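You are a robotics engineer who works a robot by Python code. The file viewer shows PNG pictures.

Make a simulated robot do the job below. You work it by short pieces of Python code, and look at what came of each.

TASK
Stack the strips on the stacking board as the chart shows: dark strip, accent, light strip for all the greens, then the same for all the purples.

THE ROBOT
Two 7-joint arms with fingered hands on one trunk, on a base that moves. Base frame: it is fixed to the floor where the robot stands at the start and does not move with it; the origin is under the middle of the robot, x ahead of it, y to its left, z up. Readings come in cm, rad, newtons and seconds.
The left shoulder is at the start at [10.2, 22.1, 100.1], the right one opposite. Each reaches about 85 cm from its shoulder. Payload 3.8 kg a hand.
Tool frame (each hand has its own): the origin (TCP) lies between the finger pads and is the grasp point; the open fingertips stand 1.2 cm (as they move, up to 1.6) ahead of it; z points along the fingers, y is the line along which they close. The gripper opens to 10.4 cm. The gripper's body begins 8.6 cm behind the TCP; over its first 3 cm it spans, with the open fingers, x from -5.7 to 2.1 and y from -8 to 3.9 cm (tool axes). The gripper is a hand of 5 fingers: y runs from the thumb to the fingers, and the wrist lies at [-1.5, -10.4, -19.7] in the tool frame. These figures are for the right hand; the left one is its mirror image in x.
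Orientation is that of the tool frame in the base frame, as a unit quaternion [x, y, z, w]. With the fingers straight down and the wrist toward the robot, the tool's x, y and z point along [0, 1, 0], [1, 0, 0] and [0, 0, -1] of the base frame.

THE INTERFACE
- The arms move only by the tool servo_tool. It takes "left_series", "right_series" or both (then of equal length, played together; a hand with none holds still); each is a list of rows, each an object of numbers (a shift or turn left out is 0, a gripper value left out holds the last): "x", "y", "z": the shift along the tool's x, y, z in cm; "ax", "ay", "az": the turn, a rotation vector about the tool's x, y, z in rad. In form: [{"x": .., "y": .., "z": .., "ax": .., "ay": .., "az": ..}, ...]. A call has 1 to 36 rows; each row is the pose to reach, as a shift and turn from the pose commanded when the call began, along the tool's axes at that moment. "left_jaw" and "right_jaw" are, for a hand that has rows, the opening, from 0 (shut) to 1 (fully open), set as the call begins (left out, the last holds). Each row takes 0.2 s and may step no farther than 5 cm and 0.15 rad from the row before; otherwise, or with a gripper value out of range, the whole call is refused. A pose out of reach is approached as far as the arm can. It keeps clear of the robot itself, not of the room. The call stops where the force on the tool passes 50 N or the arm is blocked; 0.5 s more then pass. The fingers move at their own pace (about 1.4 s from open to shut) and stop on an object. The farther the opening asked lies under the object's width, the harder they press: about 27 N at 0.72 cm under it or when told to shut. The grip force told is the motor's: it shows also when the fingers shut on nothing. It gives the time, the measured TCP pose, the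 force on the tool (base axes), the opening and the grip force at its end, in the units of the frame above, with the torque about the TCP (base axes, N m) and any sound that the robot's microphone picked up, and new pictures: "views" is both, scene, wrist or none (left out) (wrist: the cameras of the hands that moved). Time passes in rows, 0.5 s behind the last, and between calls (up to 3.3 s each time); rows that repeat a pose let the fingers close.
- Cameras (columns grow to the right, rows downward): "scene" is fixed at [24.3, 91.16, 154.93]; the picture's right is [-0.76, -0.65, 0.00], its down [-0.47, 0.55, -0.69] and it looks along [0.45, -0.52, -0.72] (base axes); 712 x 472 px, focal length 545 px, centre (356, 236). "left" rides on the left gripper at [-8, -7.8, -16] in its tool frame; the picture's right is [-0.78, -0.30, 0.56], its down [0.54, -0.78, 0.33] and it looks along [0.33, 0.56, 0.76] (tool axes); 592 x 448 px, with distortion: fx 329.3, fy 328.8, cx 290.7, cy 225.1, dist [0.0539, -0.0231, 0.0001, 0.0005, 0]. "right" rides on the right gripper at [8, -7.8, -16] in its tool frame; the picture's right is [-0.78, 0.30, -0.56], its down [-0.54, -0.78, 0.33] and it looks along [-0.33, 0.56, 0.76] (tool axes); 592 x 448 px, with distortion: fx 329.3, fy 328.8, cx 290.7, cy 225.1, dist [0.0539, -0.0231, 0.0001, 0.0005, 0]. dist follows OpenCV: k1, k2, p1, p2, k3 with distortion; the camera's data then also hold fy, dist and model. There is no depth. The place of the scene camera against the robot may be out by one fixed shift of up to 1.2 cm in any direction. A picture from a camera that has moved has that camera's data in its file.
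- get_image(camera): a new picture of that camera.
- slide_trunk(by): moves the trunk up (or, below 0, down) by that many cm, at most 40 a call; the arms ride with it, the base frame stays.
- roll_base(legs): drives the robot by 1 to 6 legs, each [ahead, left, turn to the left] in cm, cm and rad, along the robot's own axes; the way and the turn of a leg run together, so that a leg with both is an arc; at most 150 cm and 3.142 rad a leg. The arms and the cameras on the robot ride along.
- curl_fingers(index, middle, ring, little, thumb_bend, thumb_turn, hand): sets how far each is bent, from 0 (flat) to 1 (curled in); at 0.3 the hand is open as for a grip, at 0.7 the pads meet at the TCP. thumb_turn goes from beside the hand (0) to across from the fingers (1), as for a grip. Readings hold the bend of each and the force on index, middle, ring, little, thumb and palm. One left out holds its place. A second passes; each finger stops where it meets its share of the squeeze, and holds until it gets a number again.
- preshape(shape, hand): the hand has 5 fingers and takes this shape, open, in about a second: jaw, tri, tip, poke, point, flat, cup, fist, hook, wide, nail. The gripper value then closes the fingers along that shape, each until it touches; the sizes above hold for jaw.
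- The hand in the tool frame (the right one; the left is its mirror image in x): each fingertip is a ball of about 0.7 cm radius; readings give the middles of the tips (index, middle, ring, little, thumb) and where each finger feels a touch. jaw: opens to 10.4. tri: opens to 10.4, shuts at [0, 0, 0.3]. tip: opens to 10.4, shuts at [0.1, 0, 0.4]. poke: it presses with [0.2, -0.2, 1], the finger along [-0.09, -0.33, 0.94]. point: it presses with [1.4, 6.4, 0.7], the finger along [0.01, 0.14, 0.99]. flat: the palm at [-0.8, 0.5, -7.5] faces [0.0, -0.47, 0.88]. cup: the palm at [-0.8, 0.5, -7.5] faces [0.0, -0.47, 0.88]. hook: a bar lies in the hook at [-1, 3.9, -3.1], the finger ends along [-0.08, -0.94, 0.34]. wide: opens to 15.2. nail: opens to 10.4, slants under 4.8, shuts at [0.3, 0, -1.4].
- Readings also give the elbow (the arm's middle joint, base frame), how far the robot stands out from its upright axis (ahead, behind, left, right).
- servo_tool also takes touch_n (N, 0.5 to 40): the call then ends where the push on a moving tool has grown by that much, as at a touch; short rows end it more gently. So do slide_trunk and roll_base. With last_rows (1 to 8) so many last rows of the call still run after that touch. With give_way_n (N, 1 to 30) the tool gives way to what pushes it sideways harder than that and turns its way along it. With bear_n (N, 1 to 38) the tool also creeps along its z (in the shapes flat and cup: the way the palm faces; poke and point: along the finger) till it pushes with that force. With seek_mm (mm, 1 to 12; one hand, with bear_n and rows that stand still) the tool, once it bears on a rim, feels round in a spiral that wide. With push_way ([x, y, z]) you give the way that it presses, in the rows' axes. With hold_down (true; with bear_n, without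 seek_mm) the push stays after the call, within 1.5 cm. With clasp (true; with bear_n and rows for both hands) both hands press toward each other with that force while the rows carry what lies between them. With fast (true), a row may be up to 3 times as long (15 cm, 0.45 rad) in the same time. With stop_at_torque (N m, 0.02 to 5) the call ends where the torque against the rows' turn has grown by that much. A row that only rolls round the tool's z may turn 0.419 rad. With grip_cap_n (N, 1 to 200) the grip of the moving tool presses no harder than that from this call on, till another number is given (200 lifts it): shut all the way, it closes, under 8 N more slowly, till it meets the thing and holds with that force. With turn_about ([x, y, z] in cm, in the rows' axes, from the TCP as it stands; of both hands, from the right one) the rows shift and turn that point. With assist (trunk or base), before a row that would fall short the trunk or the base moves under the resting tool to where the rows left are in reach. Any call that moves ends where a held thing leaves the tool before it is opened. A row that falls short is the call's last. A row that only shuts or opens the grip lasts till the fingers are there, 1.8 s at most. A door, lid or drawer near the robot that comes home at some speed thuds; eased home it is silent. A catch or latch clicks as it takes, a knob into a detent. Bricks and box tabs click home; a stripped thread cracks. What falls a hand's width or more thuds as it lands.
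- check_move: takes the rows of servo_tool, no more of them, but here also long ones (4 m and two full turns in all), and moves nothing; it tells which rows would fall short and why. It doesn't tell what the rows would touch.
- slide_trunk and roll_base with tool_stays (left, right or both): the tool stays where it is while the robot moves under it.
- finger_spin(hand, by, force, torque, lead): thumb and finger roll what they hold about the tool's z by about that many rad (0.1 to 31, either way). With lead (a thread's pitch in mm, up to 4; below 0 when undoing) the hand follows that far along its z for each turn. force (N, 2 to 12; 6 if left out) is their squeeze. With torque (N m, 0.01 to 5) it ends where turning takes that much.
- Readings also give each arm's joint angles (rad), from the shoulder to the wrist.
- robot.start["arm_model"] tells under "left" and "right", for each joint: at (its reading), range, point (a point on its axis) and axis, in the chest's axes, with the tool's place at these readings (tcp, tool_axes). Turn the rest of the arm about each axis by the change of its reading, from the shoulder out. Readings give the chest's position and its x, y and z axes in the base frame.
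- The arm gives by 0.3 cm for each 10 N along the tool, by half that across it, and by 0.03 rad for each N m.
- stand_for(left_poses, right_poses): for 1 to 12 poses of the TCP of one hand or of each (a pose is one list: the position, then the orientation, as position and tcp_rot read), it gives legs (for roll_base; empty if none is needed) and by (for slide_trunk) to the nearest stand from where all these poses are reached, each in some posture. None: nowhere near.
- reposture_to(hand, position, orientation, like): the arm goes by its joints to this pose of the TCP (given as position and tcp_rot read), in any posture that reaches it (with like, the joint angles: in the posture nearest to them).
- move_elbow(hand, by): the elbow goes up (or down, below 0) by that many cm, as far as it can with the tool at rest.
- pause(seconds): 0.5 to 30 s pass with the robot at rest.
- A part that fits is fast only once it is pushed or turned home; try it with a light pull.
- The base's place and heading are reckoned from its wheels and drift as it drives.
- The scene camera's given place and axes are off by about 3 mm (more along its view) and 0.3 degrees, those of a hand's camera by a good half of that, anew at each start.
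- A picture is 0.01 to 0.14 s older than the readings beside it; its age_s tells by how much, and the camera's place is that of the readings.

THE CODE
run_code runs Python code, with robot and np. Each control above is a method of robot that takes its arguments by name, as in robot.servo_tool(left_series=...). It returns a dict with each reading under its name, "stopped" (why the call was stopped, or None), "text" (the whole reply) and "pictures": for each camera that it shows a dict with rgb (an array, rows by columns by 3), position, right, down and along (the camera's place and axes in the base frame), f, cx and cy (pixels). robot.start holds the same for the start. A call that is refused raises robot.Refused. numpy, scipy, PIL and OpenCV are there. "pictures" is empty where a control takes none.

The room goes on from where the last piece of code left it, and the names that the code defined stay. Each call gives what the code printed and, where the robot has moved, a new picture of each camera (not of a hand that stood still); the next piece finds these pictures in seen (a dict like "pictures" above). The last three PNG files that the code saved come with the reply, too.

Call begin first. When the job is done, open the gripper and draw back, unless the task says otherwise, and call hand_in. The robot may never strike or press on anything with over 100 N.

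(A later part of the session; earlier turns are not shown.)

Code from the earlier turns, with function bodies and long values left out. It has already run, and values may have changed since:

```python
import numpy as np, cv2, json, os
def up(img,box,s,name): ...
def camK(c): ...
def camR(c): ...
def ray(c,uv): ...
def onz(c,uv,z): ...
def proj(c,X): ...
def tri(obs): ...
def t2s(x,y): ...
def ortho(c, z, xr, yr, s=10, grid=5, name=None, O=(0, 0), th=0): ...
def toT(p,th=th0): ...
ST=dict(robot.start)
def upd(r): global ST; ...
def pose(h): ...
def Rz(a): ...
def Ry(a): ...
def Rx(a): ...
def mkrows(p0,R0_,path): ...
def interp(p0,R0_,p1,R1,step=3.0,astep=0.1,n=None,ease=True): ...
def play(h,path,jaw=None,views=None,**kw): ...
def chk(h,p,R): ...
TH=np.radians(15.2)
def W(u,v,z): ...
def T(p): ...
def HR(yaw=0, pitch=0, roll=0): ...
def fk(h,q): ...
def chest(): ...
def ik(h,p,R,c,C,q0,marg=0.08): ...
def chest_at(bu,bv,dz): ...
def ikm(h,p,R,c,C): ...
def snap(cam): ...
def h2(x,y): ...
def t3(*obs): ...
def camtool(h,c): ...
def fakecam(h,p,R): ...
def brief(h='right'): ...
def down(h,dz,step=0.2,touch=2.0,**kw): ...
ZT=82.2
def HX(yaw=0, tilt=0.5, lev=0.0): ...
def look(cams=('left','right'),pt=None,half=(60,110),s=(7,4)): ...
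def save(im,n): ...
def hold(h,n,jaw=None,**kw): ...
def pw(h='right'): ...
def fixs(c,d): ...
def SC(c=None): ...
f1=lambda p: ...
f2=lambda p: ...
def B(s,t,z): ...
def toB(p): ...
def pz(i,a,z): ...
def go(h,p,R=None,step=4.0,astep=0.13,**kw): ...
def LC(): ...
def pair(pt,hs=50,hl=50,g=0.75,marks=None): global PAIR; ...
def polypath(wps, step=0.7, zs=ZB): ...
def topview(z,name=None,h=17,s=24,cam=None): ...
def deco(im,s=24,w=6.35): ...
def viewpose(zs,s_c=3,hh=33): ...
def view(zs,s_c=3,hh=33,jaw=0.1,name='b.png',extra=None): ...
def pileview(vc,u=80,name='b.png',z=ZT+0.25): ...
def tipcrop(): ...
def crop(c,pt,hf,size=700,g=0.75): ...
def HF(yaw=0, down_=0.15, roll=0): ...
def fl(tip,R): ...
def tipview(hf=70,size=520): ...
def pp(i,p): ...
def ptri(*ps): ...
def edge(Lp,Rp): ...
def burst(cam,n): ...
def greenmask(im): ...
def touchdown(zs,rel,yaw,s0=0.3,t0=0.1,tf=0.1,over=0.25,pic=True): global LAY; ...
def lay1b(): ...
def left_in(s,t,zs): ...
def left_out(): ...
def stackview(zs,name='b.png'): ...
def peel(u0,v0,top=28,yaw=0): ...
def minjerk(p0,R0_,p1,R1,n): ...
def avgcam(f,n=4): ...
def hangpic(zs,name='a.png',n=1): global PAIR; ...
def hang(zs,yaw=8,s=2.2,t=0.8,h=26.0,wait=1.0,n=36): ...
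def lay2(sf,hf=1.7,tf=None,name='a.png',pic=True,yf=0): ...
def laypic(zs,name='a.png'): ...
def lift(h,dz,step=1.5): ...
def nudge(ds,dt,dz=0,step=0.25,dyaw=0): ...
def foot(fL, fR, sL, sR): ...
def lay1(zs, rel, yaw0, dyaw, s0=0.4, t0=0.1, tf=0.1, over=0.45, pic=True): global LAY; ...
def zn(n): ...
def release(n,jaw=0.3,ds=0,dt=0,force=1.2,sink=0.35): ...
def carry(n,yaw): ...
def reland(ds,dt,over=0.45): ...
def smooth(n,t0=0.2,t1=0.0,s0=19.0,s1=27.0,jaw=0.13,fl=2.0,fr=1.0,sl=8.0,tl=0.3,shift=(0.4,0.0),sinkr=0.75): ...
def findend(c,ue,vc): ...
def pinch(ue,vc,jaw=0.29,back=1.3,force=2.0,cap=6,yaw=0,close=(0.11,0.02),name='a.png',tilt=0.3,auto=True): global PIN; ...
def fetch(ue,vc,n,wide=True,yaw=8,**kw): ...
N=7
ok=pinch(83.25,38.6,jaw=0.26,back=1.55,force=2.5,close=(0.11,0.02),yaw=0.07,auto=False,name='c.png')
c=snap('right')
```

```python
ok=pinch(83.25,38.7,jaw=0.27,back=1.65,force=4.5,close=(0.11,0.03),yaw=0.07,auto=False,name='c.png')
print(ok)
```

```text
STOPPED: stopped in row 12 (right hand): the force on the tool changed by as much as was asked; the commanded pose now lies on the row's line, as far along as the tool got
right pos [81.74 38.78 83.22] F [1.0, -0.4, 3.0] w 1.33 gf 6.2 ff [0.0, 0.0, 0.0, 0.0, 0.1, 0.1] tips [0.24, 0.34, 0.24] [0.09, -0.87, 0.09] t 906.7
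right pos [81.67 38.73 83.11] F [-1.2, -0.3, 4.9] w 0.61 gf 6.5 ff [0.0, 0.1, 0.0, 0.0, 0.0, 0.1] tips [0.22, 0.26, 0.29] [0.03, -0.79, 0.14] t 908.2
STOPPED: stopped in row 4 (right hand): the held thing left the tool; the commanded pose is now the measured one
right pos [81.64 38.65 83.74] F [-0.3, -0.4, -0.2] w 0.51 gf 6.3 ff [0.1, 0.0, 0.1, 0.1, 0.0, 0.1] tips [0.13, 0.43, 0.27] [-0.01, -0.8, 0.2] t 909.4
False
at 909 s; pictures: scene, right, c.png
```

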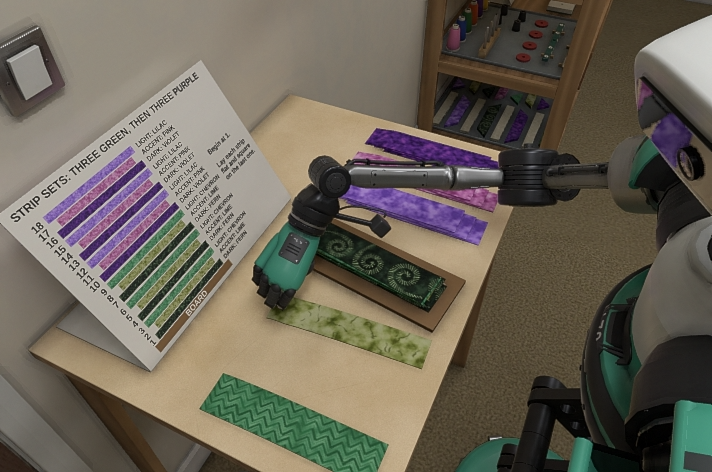

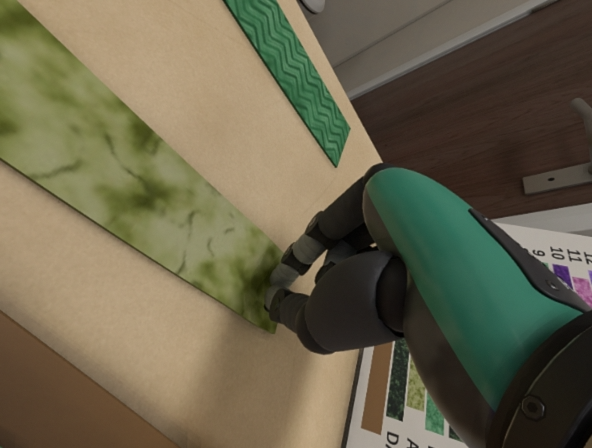

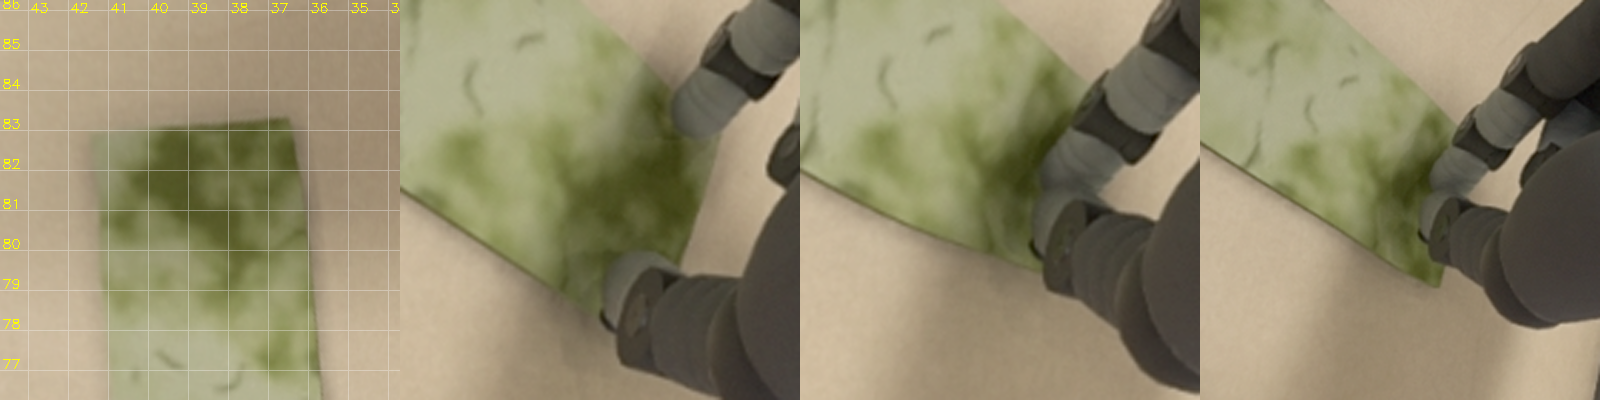

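```python
lift('right',4)
go('right',W(79,40.5,93),HX(0.07,0.3,0.025),jaw=0.34);upd(robot.pause(seconds=0.5))
c=snap('right');u2,v2,w2=findend(c,83.2,38.6);print(u2,v2,w2)
ok=pinch(u2+0.05,v2+0.15,jaw=0.345,back=1.6,force=2.5,close=(0.18,0.10,0.03),yaw=0.07,auto=False,name='c.png')
print(ok)
```

```text
83.25 38.7375 4.675
STOPPED: stopped in row 11 (right hand): the force on the tool changed by as much as was asked; the commanded pose now lies on the row's line, as far along as the tool got
right pos [81.6  38.97 83.23] F [0.1, -1.0, 0.9] w 2.14 gf 4.3 ff [0.0, 0.1, 0.1, 0.0, 0.1, 0.0] tips [0.14, 1.17, 0.18] [0.0, -1.34, 0.13] t 919.7
right pos [81.66 38.97 83.35] F [-0.1, 0.7, 3.2] w 1.35 gf 5.6 ff [0.0, 0.1, 0.1, 0.0, 0.0, 0.0] tips [0.1, 0.91, 0.29] [-0.01, -0.93, 0.07] t 921.1
right pos [81.65 38.99 83.4 ] F [-1.3, -0.2, 2.8] w 1.24 gf 5.9 ff [0.0, 0.0, 0.0, 0.0, 0.0, 0.1] tips [0.17, 0.88, 0.33] [-0.01, -0.93, 0.07] t 922.1
right pos [80.55 38.95 87.84] F [0.0, 0.1, -0.2] w 1.06 gf 5.7 ff [0.0, 0.0, 0.0, 0.0, 0.1, 0.1] tips [0.09, 0.78, 0.32] [-0.03, -0.82, 0.11] t 924.4
True
at 924 s; pictures: scene, right, c.png
```

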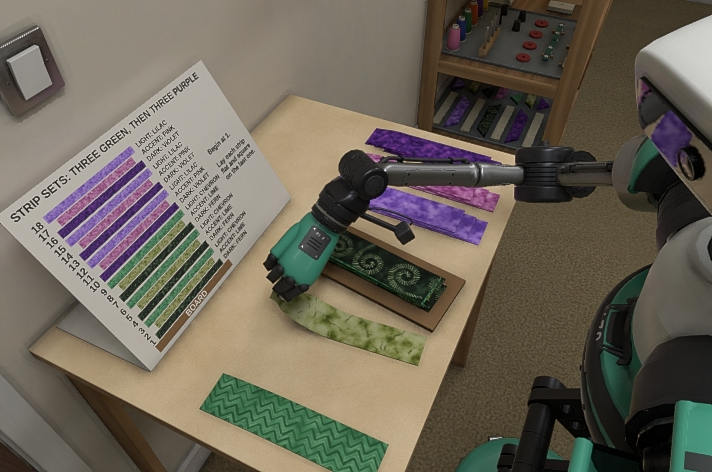

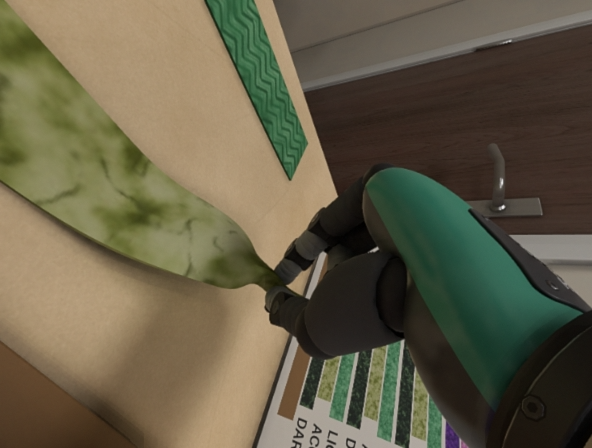

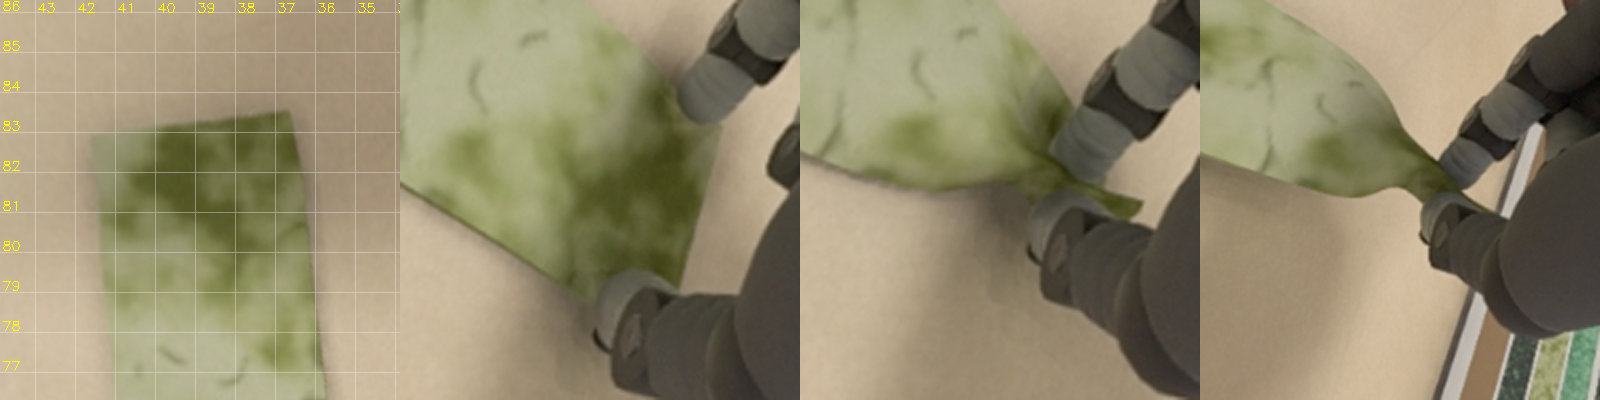

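```python
PIN['p'][1]-=0.7; carry(7,-2); brief()
```

```text
right pos [ 60.75  38.3  110.35] F [1.1, -0.1, 0.1] w 0.95 gf 5.9 ff [0.0, 0.1, 0.0, 0.0, 0.0, 0.1] tips [0.18, 0.91, 0.3] [-0.02, -0.87, 0.21] t 931.9
TCP [  2.46   1.06 111.36]
right pos [ 62.08  27.43 111.36] F [-0.5, 0.0, -0.2] w 0.94 gf 5.8 ff [0.0, 0.0, 0.0, 0.0, 0.0, 0.1] tips [0.13, 0.84, 0.24] [-0.02, -0.87, 0.21] t 942.7
at 943 s; pictures: scene, right, a.png
```

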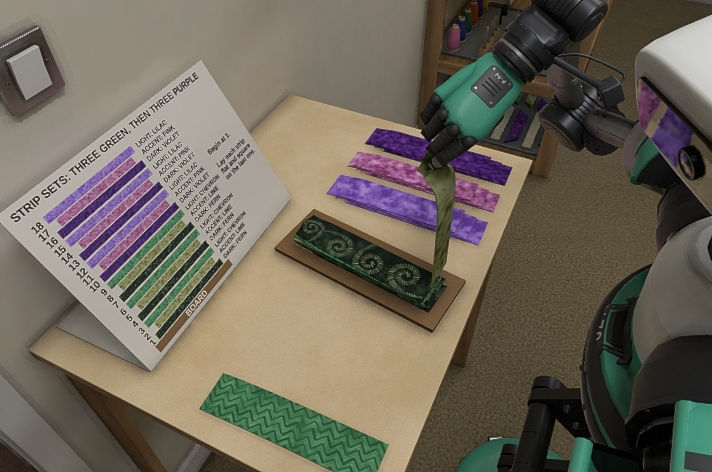

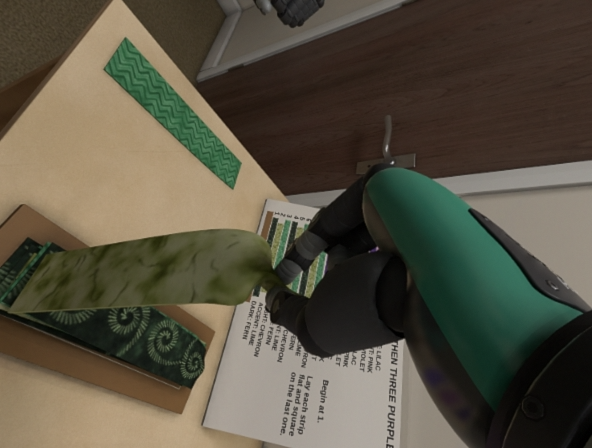

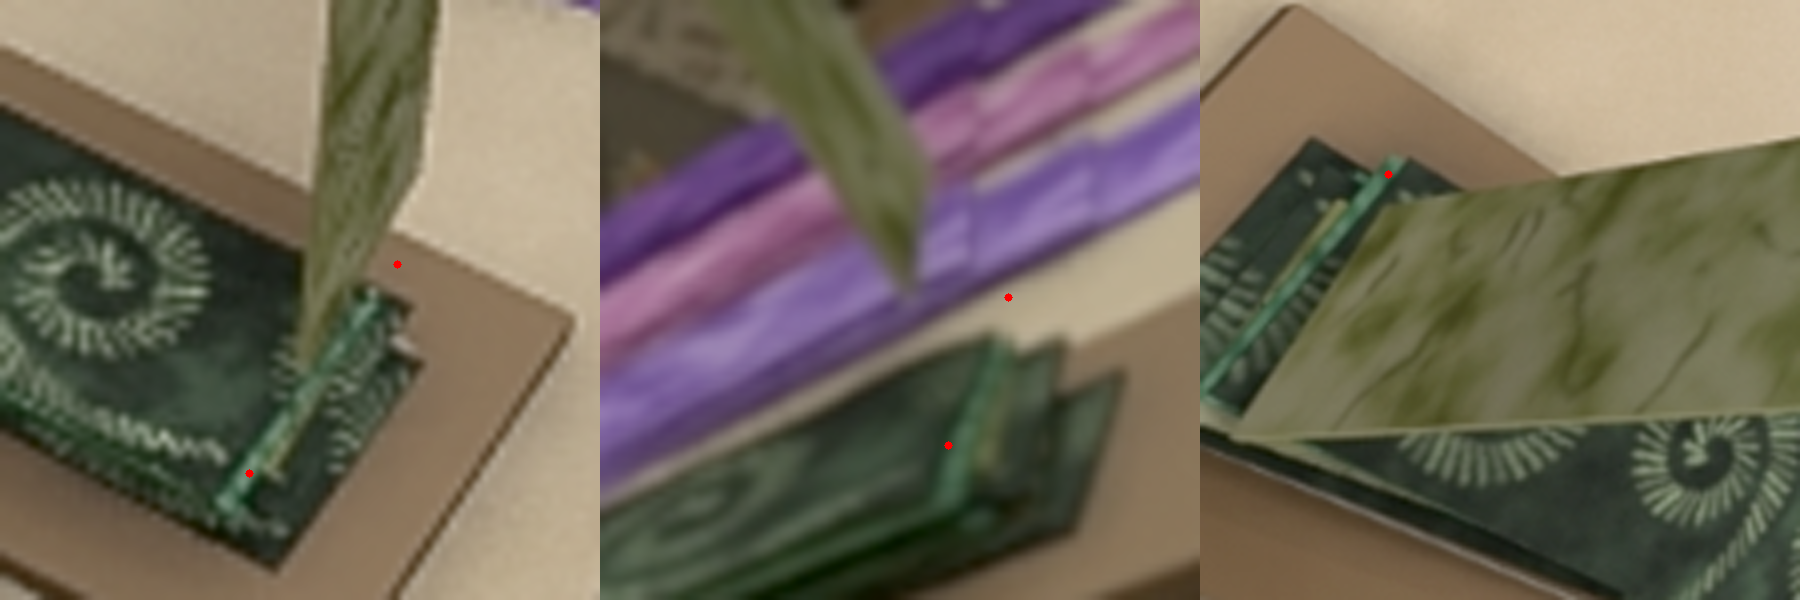

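```python
rel,tw,st=foot([(301,375),(911,298)],[(420,177),(926,170)],[(215,487),(932,502)],[(358,287),(993,336)])
print(ptri((301,375),(911,298),(1384,207)),ptri((420,177),(926,170),(1232,436)))
```

```text
foot [ 0.24  2.23 87.83] [ 0.56 -3.16 88.35] res 0.8 twist -3.4 rel [ -2.06  -1.53 -23.27] | stack [ 1.22  3.33 84.72] [ 1.01 -2.51 85.15]
(array([ 0.26,  2.03, 87.69]), array([ 0.3, -0.4,  0.7,  0.3,  1.4, -0.1])) (array([ 0.54, -3.23, 88.3 ]), array([-0.4, -0.2,  1.2, -0.4,  1.2,  0.2]))
at 943 s; pictures: none, as the robot has not moved
```

```python
lay1(85.0,rel,-2,tw,s0=0.3,t0=-0.35)
```

```text
touch [ 0.04 -0.01  0.08]
TCP [ 10.57   0.75 103.75]
at 955 s; pictures: scene, right, a.png
```

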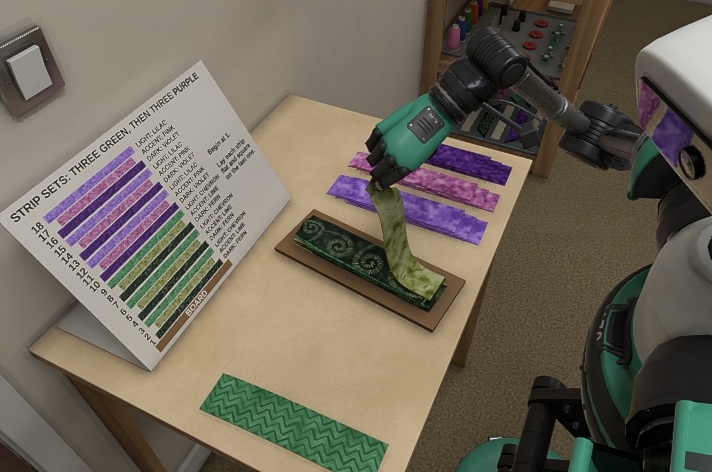

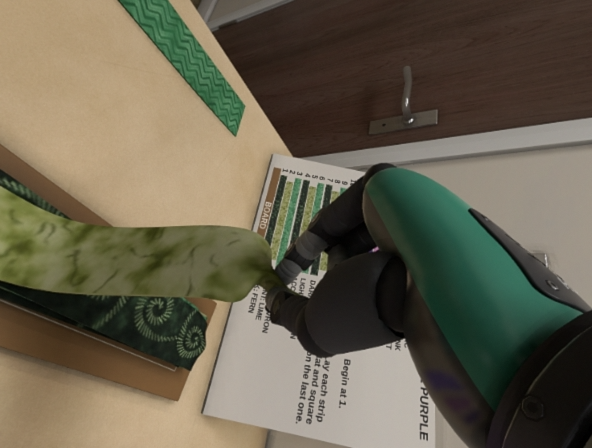

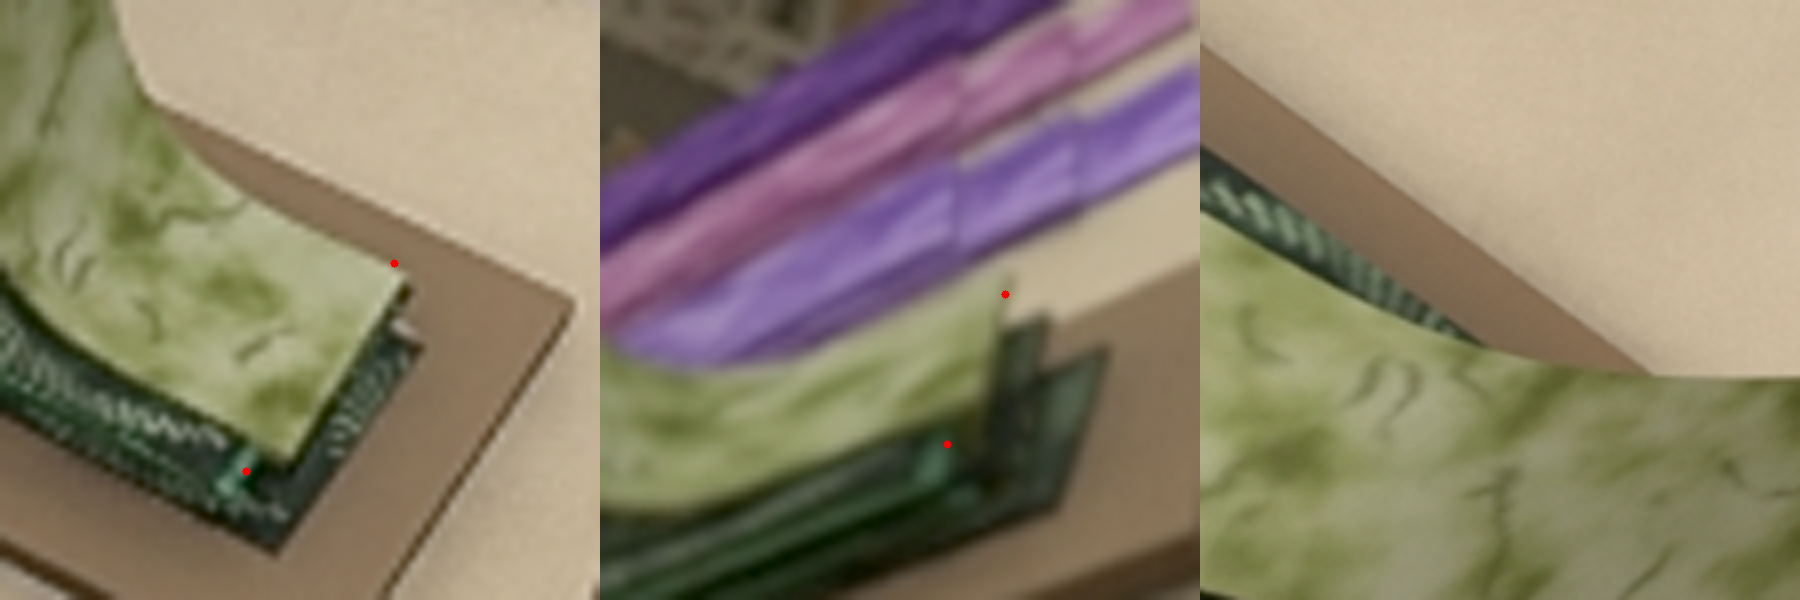

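```python
print(ptri((290,460),(984,405),None),ptri((405,275),(1007,272),None))
```

```text
(array([ 0.  ,  2.6 , 85.17]), array([-0.2, -0. ,  0.2, -0.1])) (array([ 0.18, -2.59, 85.56]), array([-0.3, -0.1,  0.4, -0.2]))
at 955 s; pictures: none, as the robot has not moved
```

```python
lay2(24.6,hf=2.1,tf=0.1)
```

```text
TCP [24.58 -0.02 87.33]
at 962 s; pictures: scene, right, a.png
```

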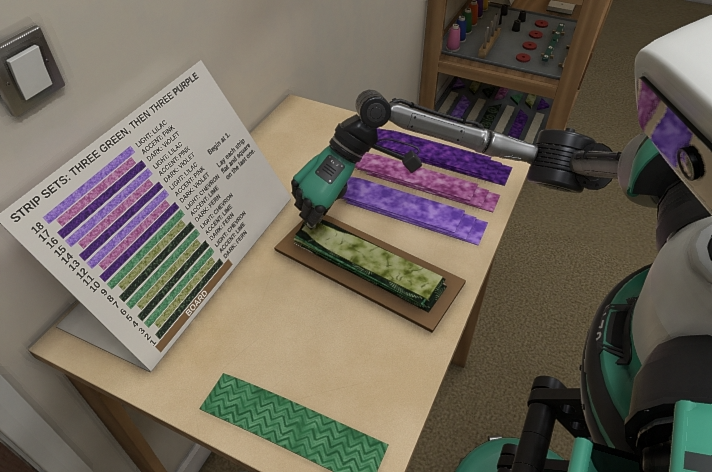

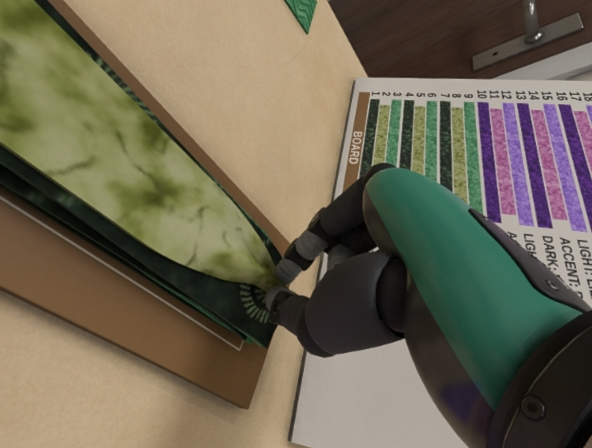

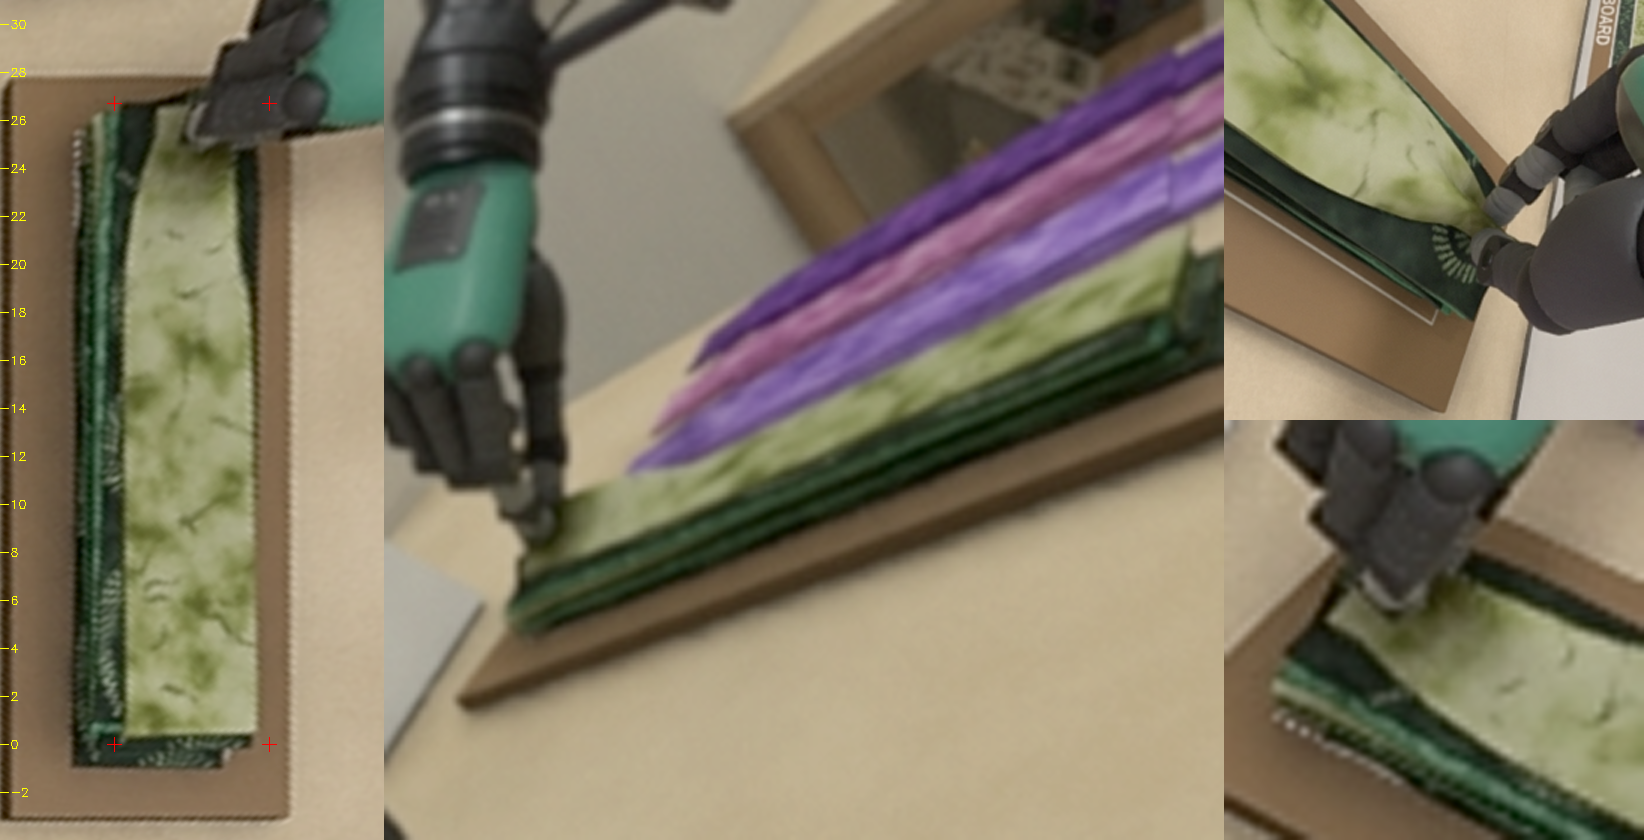

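```python
release(8,ds=0.1,dt=0.0,sink=0.4);N=8
```

```text
right pos [83.91 23.09 86.37] F [-0.4, -0.9, 2.9] w 0.94 gf 6.2 ff [0.1, 0.0, 0.1, 0.0, 0.0, 0.0] tips [0.13, 0.84, 0.24] [-0.02, -0.87, 0.21] t 964.4
right pos [84.   23.21 85.86] F [0.4, 0.9, -0.2] w 3.28 gf 0.1 ff [0.1, 0.0, 0.1, 0.0, 0.1, 0.1] tips [-0.03, 2.37, 0.39] [0.03, -2.33, 0.31] t 966.6
at 973 s; pictures: scene, right, b.png
```

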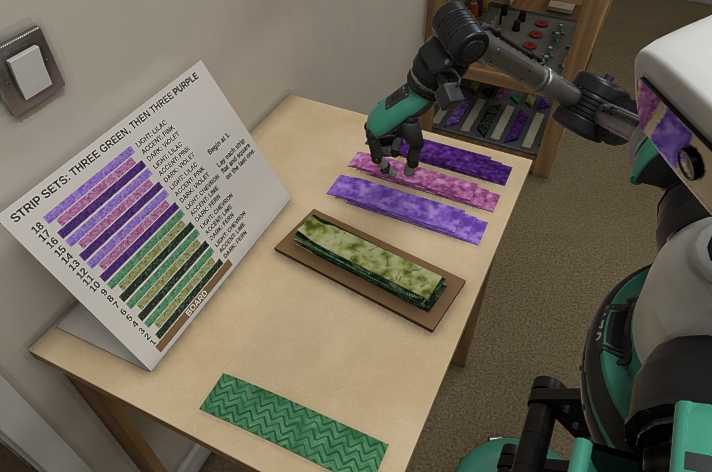

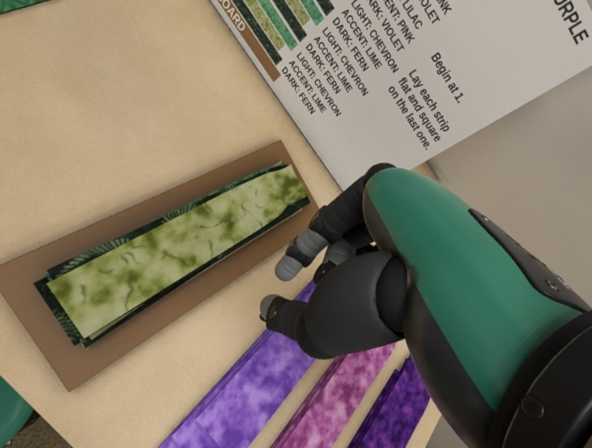

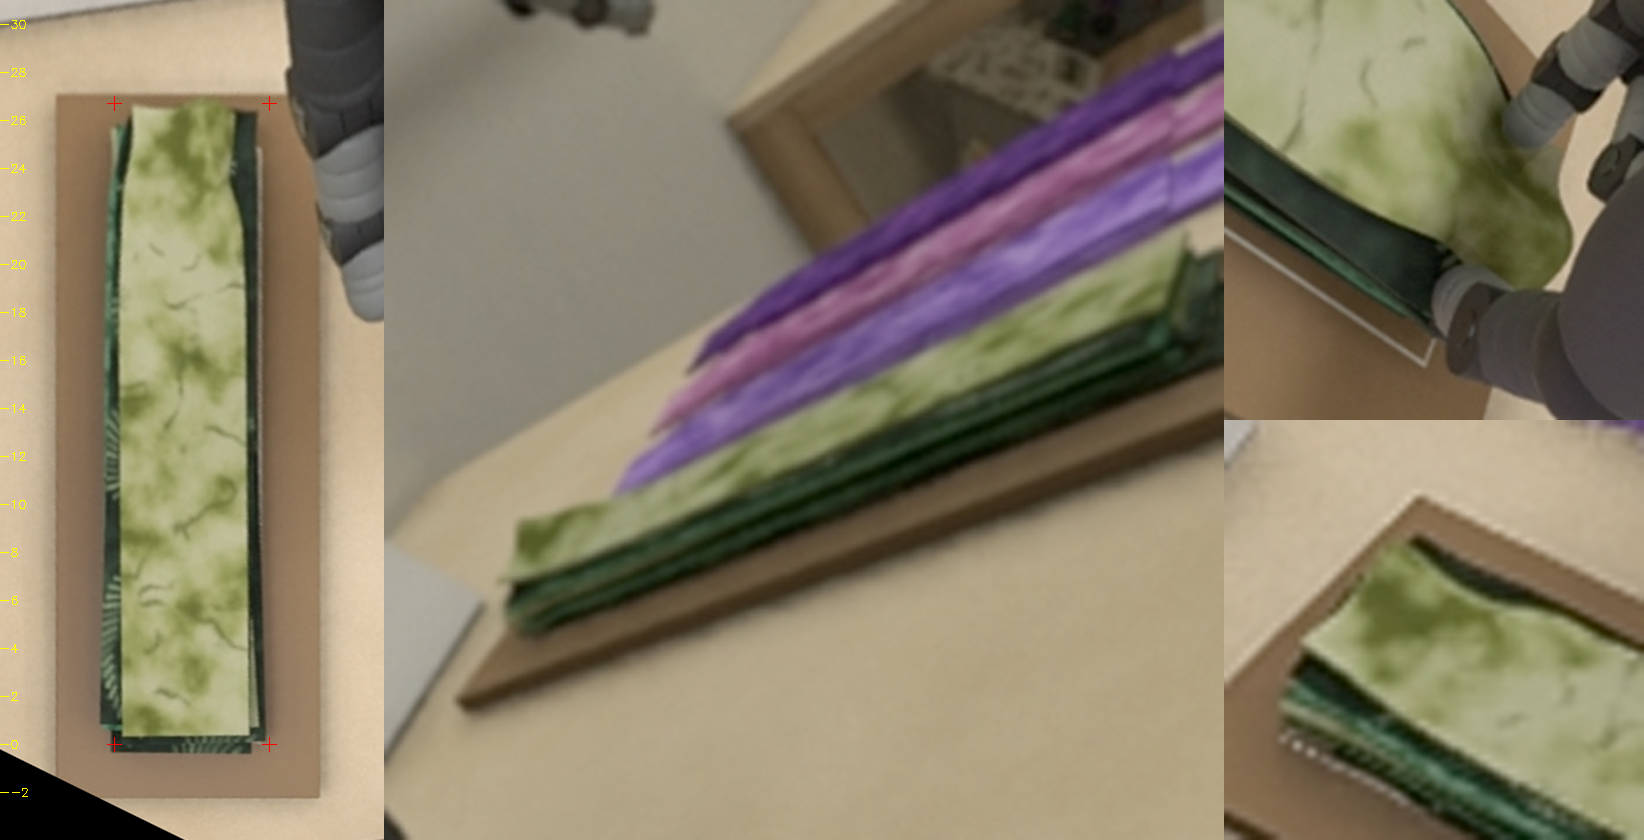

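```python
smooth(8,t0=0.3,t1=0.2,tl=0.3,shift=(0.2,0.0))
```

```text
left tip [ 7.76  0.35 85.65] [-0.3, -0.1, 1.9]
right [27.09  0.19 85.98] [0.9, 0.2, 0.4] left [1.6, -0.6, 1.4]
at 1009 s; pictures: scene, left, b.png
```

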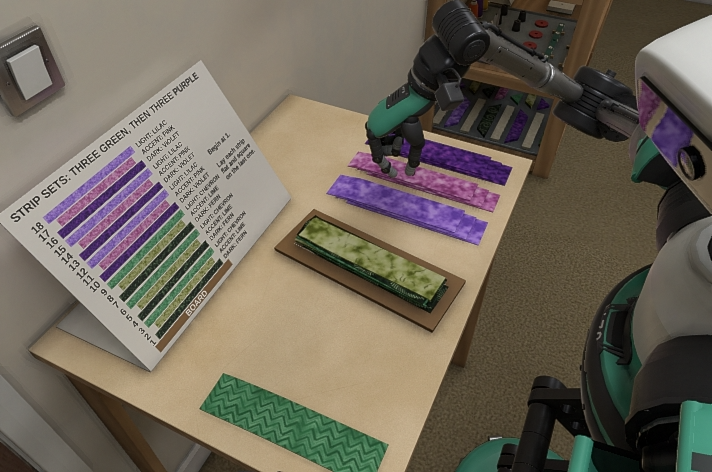

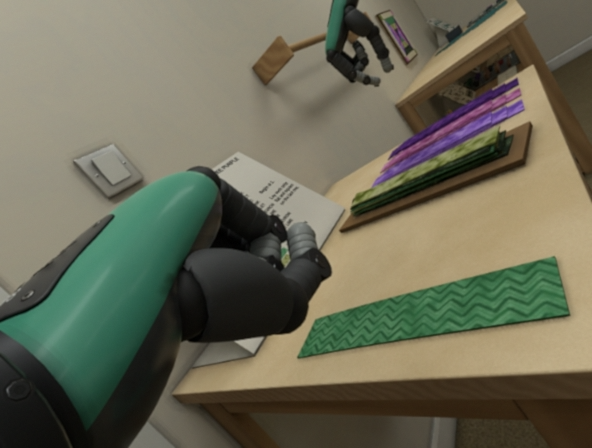

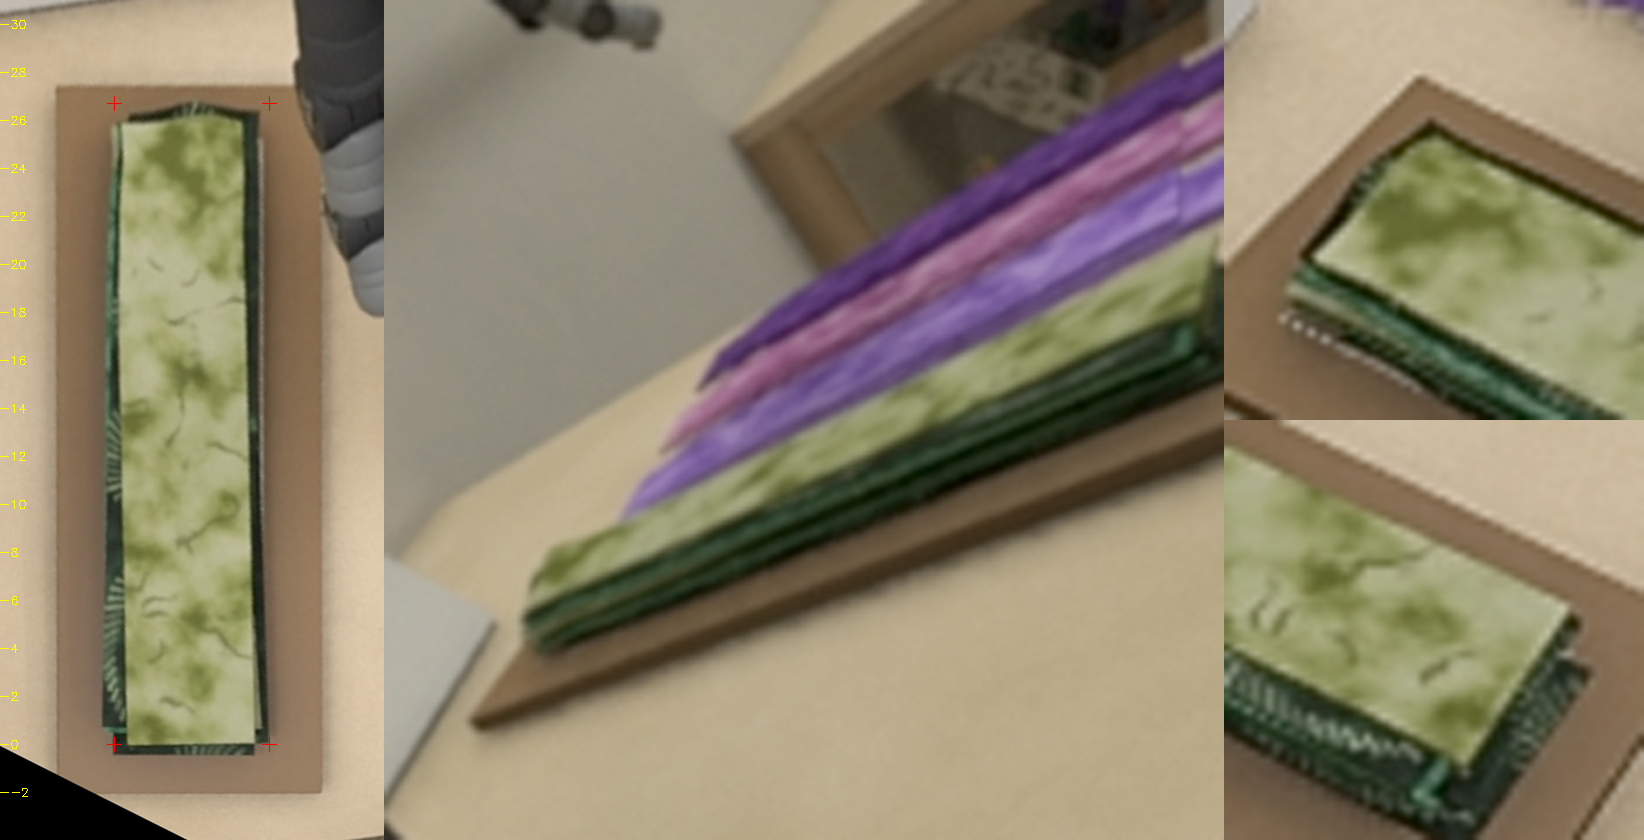

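```python
go('right',W(70,45,108),HX(0,0.35,0.025))
fetch(83.4,55.5,8,wide=True,yaw=3)
```

```text
end 83.3 55.88 width 6.25
STOPPED: stopped in row 12 (right hand): the force on the tool changed by as much as was asked; the commanded pose now lies on the row's line, as far along as the tool got
right pos [81.98 55.94 83.49] F [0.1, -0.2, 1.4] w 0.5 gf 5.6 ff [0.0, 0.0, 0.0, 0.1, 0.1, 0.1] tips [0.04, 0.6, 0.38] [0.0, -0.98, 0.32] t 1022.1
right pos [80.95 55.89 87.93] F [-0.2, 0.1, -0.3] w 0.47 gf 6.0 ff [0.1, 0.1, 0.0, 0.0, 0.0, 0.0] tips [0.04, 0.6, 0.38] [0.0, -0.98, 0.32] t 1024.4
right pos [ 61.01  56.   110.35] F [-0.1, -0.4, -1.0] w 0.47 gf 6.2 ff [0.1, 0.0, 0.1, 0.1, 0.0, 0.0] tips [0.04, 0.6, 0.38] [0.0, -0.98, 0.32] t 1031.3
TCP [  2.61   0.84 111.68]
at 1043 s; pictures: scene, right, left, c.png, a.png
```

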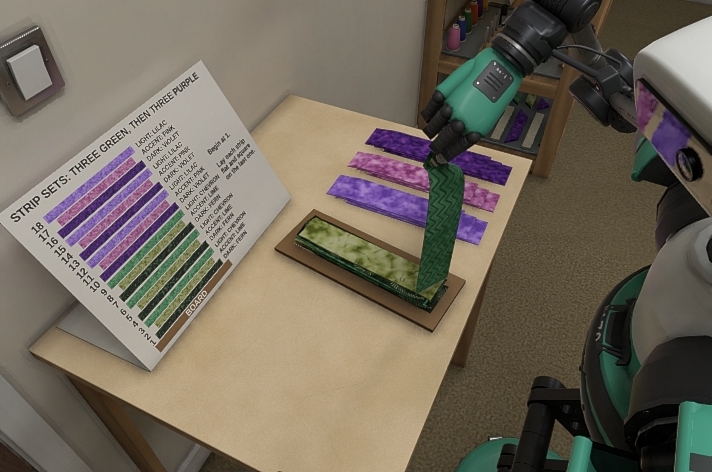

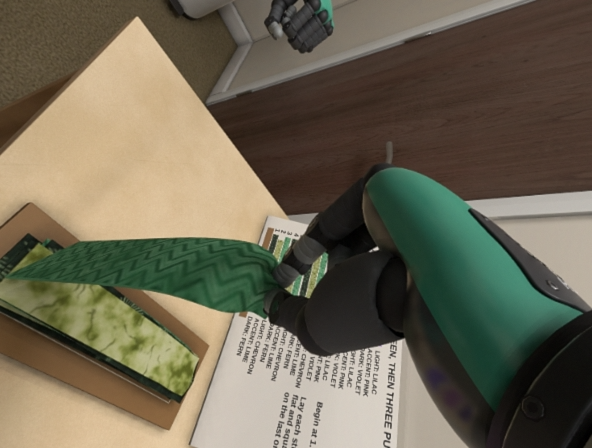

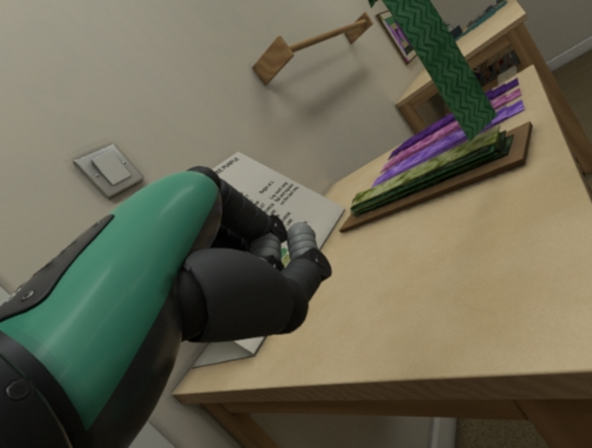

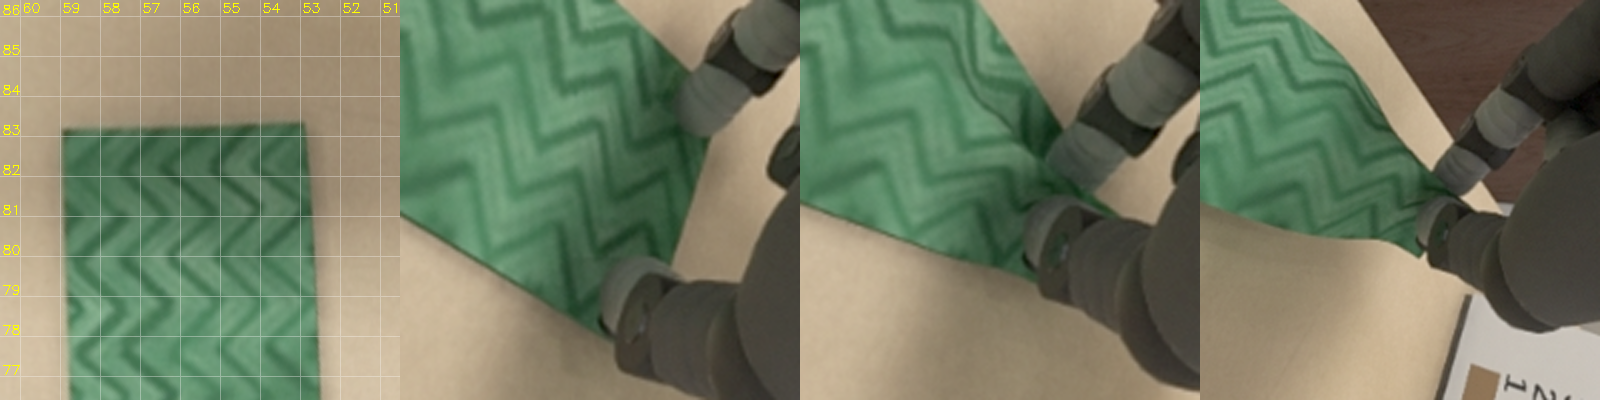

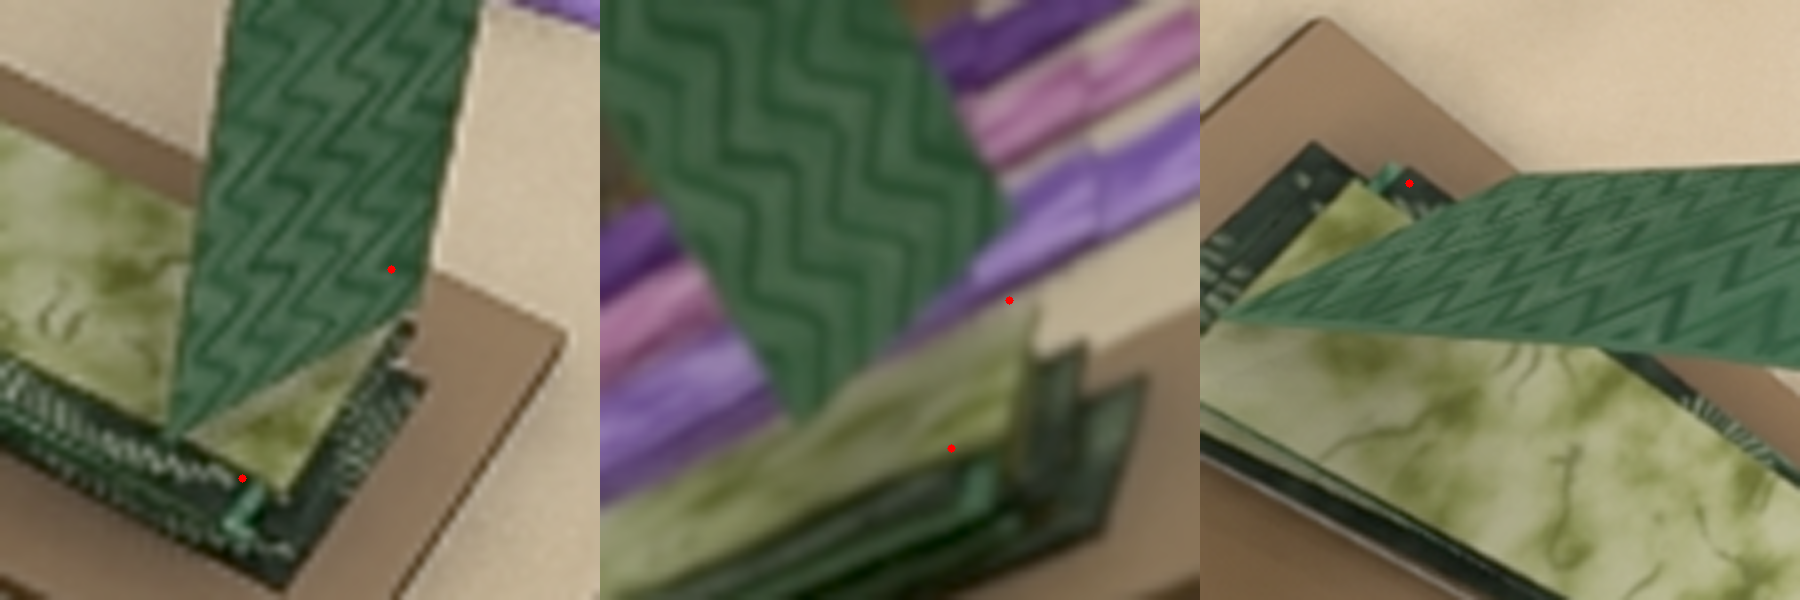

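```python
rel,tw,st=foot([(165,443),(805,428)],[(423,297),(1015,215)],[(280,495),(1005,440)],[(398,307),(1035,303)])
print(ptri((165,443),(805,428),(1515,176)),ptri((423,297),(1015,215),(1215,318)))
```

```text
foot [ 1.74  4.66 87.73] [-0.71 -1.37 87.72] res 0.6 twist 22.2 rel [ -2.1    0.8  -23.96] | stack [-0.07  2.91 85.48] [ 0.06 -2.41 85.81]
(array([ 1.79,  4.35, 87.5 ]), array([ 0.4, -0.6,  1.3,  0.5,  2.1,  0.1])) (array([-0.72, -1.56, 87.58]), array([ 0. , -0.4,  1.4, -0.1,  2.2,  0.3]))
at 1043 s; pictures: none, as the robot has not moved
```

```python
hang(zn(8),yaw=25,s=2.6,t=0.0,h=25.9,n=24)
```

```text
TCP [  2.65   0.13 111.7 ]
at 1049 s; pictures: scene, right, left, a.png
```

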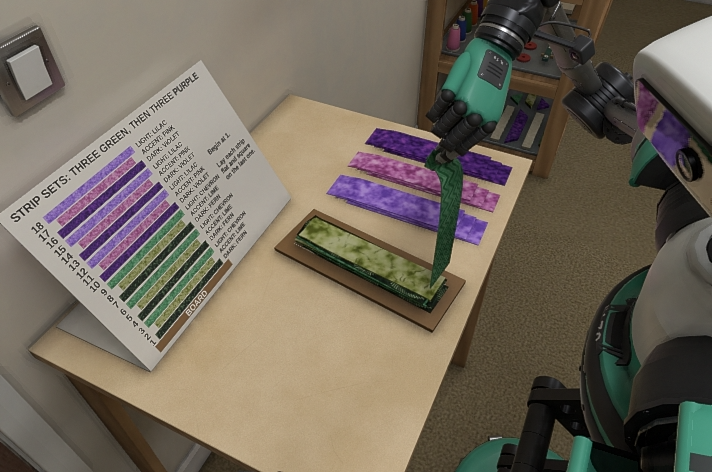

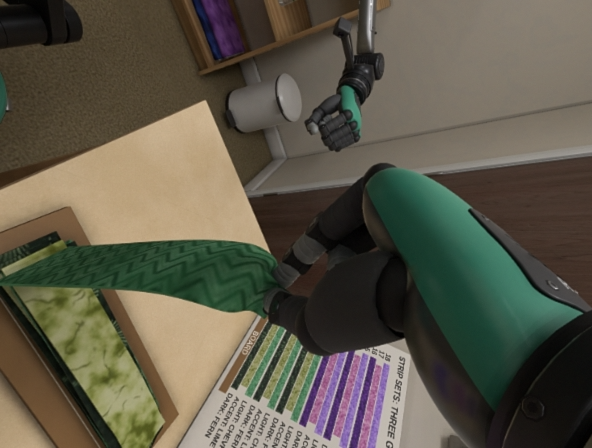

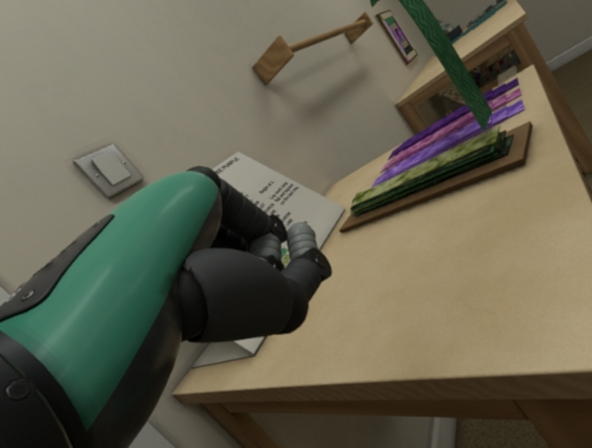

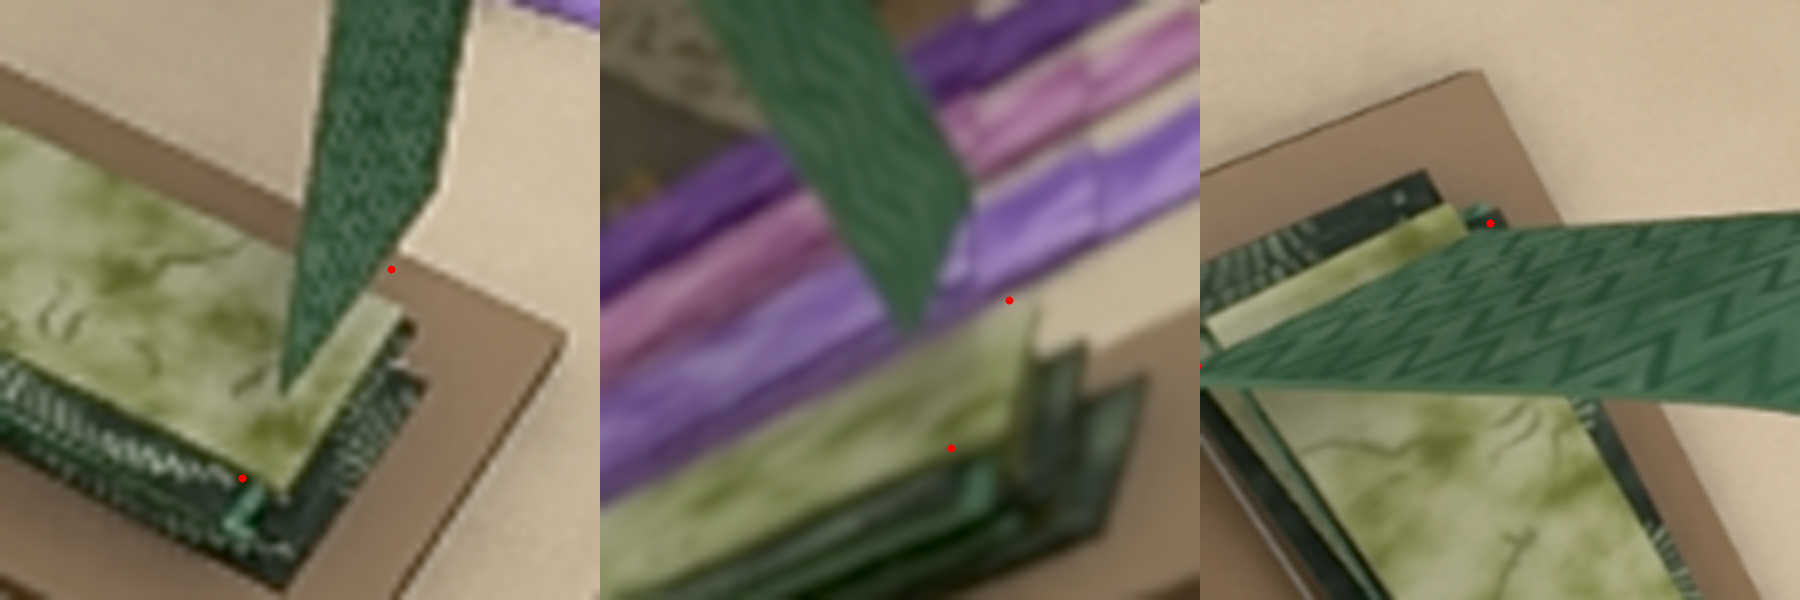

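```python
rel,tw,st=foot([(281,398),(910,338)],[(437,186),(973,188)],[(280,495),(1005,440)],[(398,307),(1035,303)])
if abs(tw)<6: lay1(st[2],rel,25,tw,s0=-0.1,t0=-0.25)
```

```text
foot [ 0.44  2.4  87.67] [ 0.34 -4.07 87.82] res 0.6 twist 0.9 rel [ -2.25  -0.97 -23.96] | stack [-0.07  2.91 85.48] [ 0.06 -2.41 85.81]
touch [-0.15 -0.18 -0.02]
TCP [ 10.26   0.7  104.71]
at 1061 s; pictures: scene, right, a.png
```

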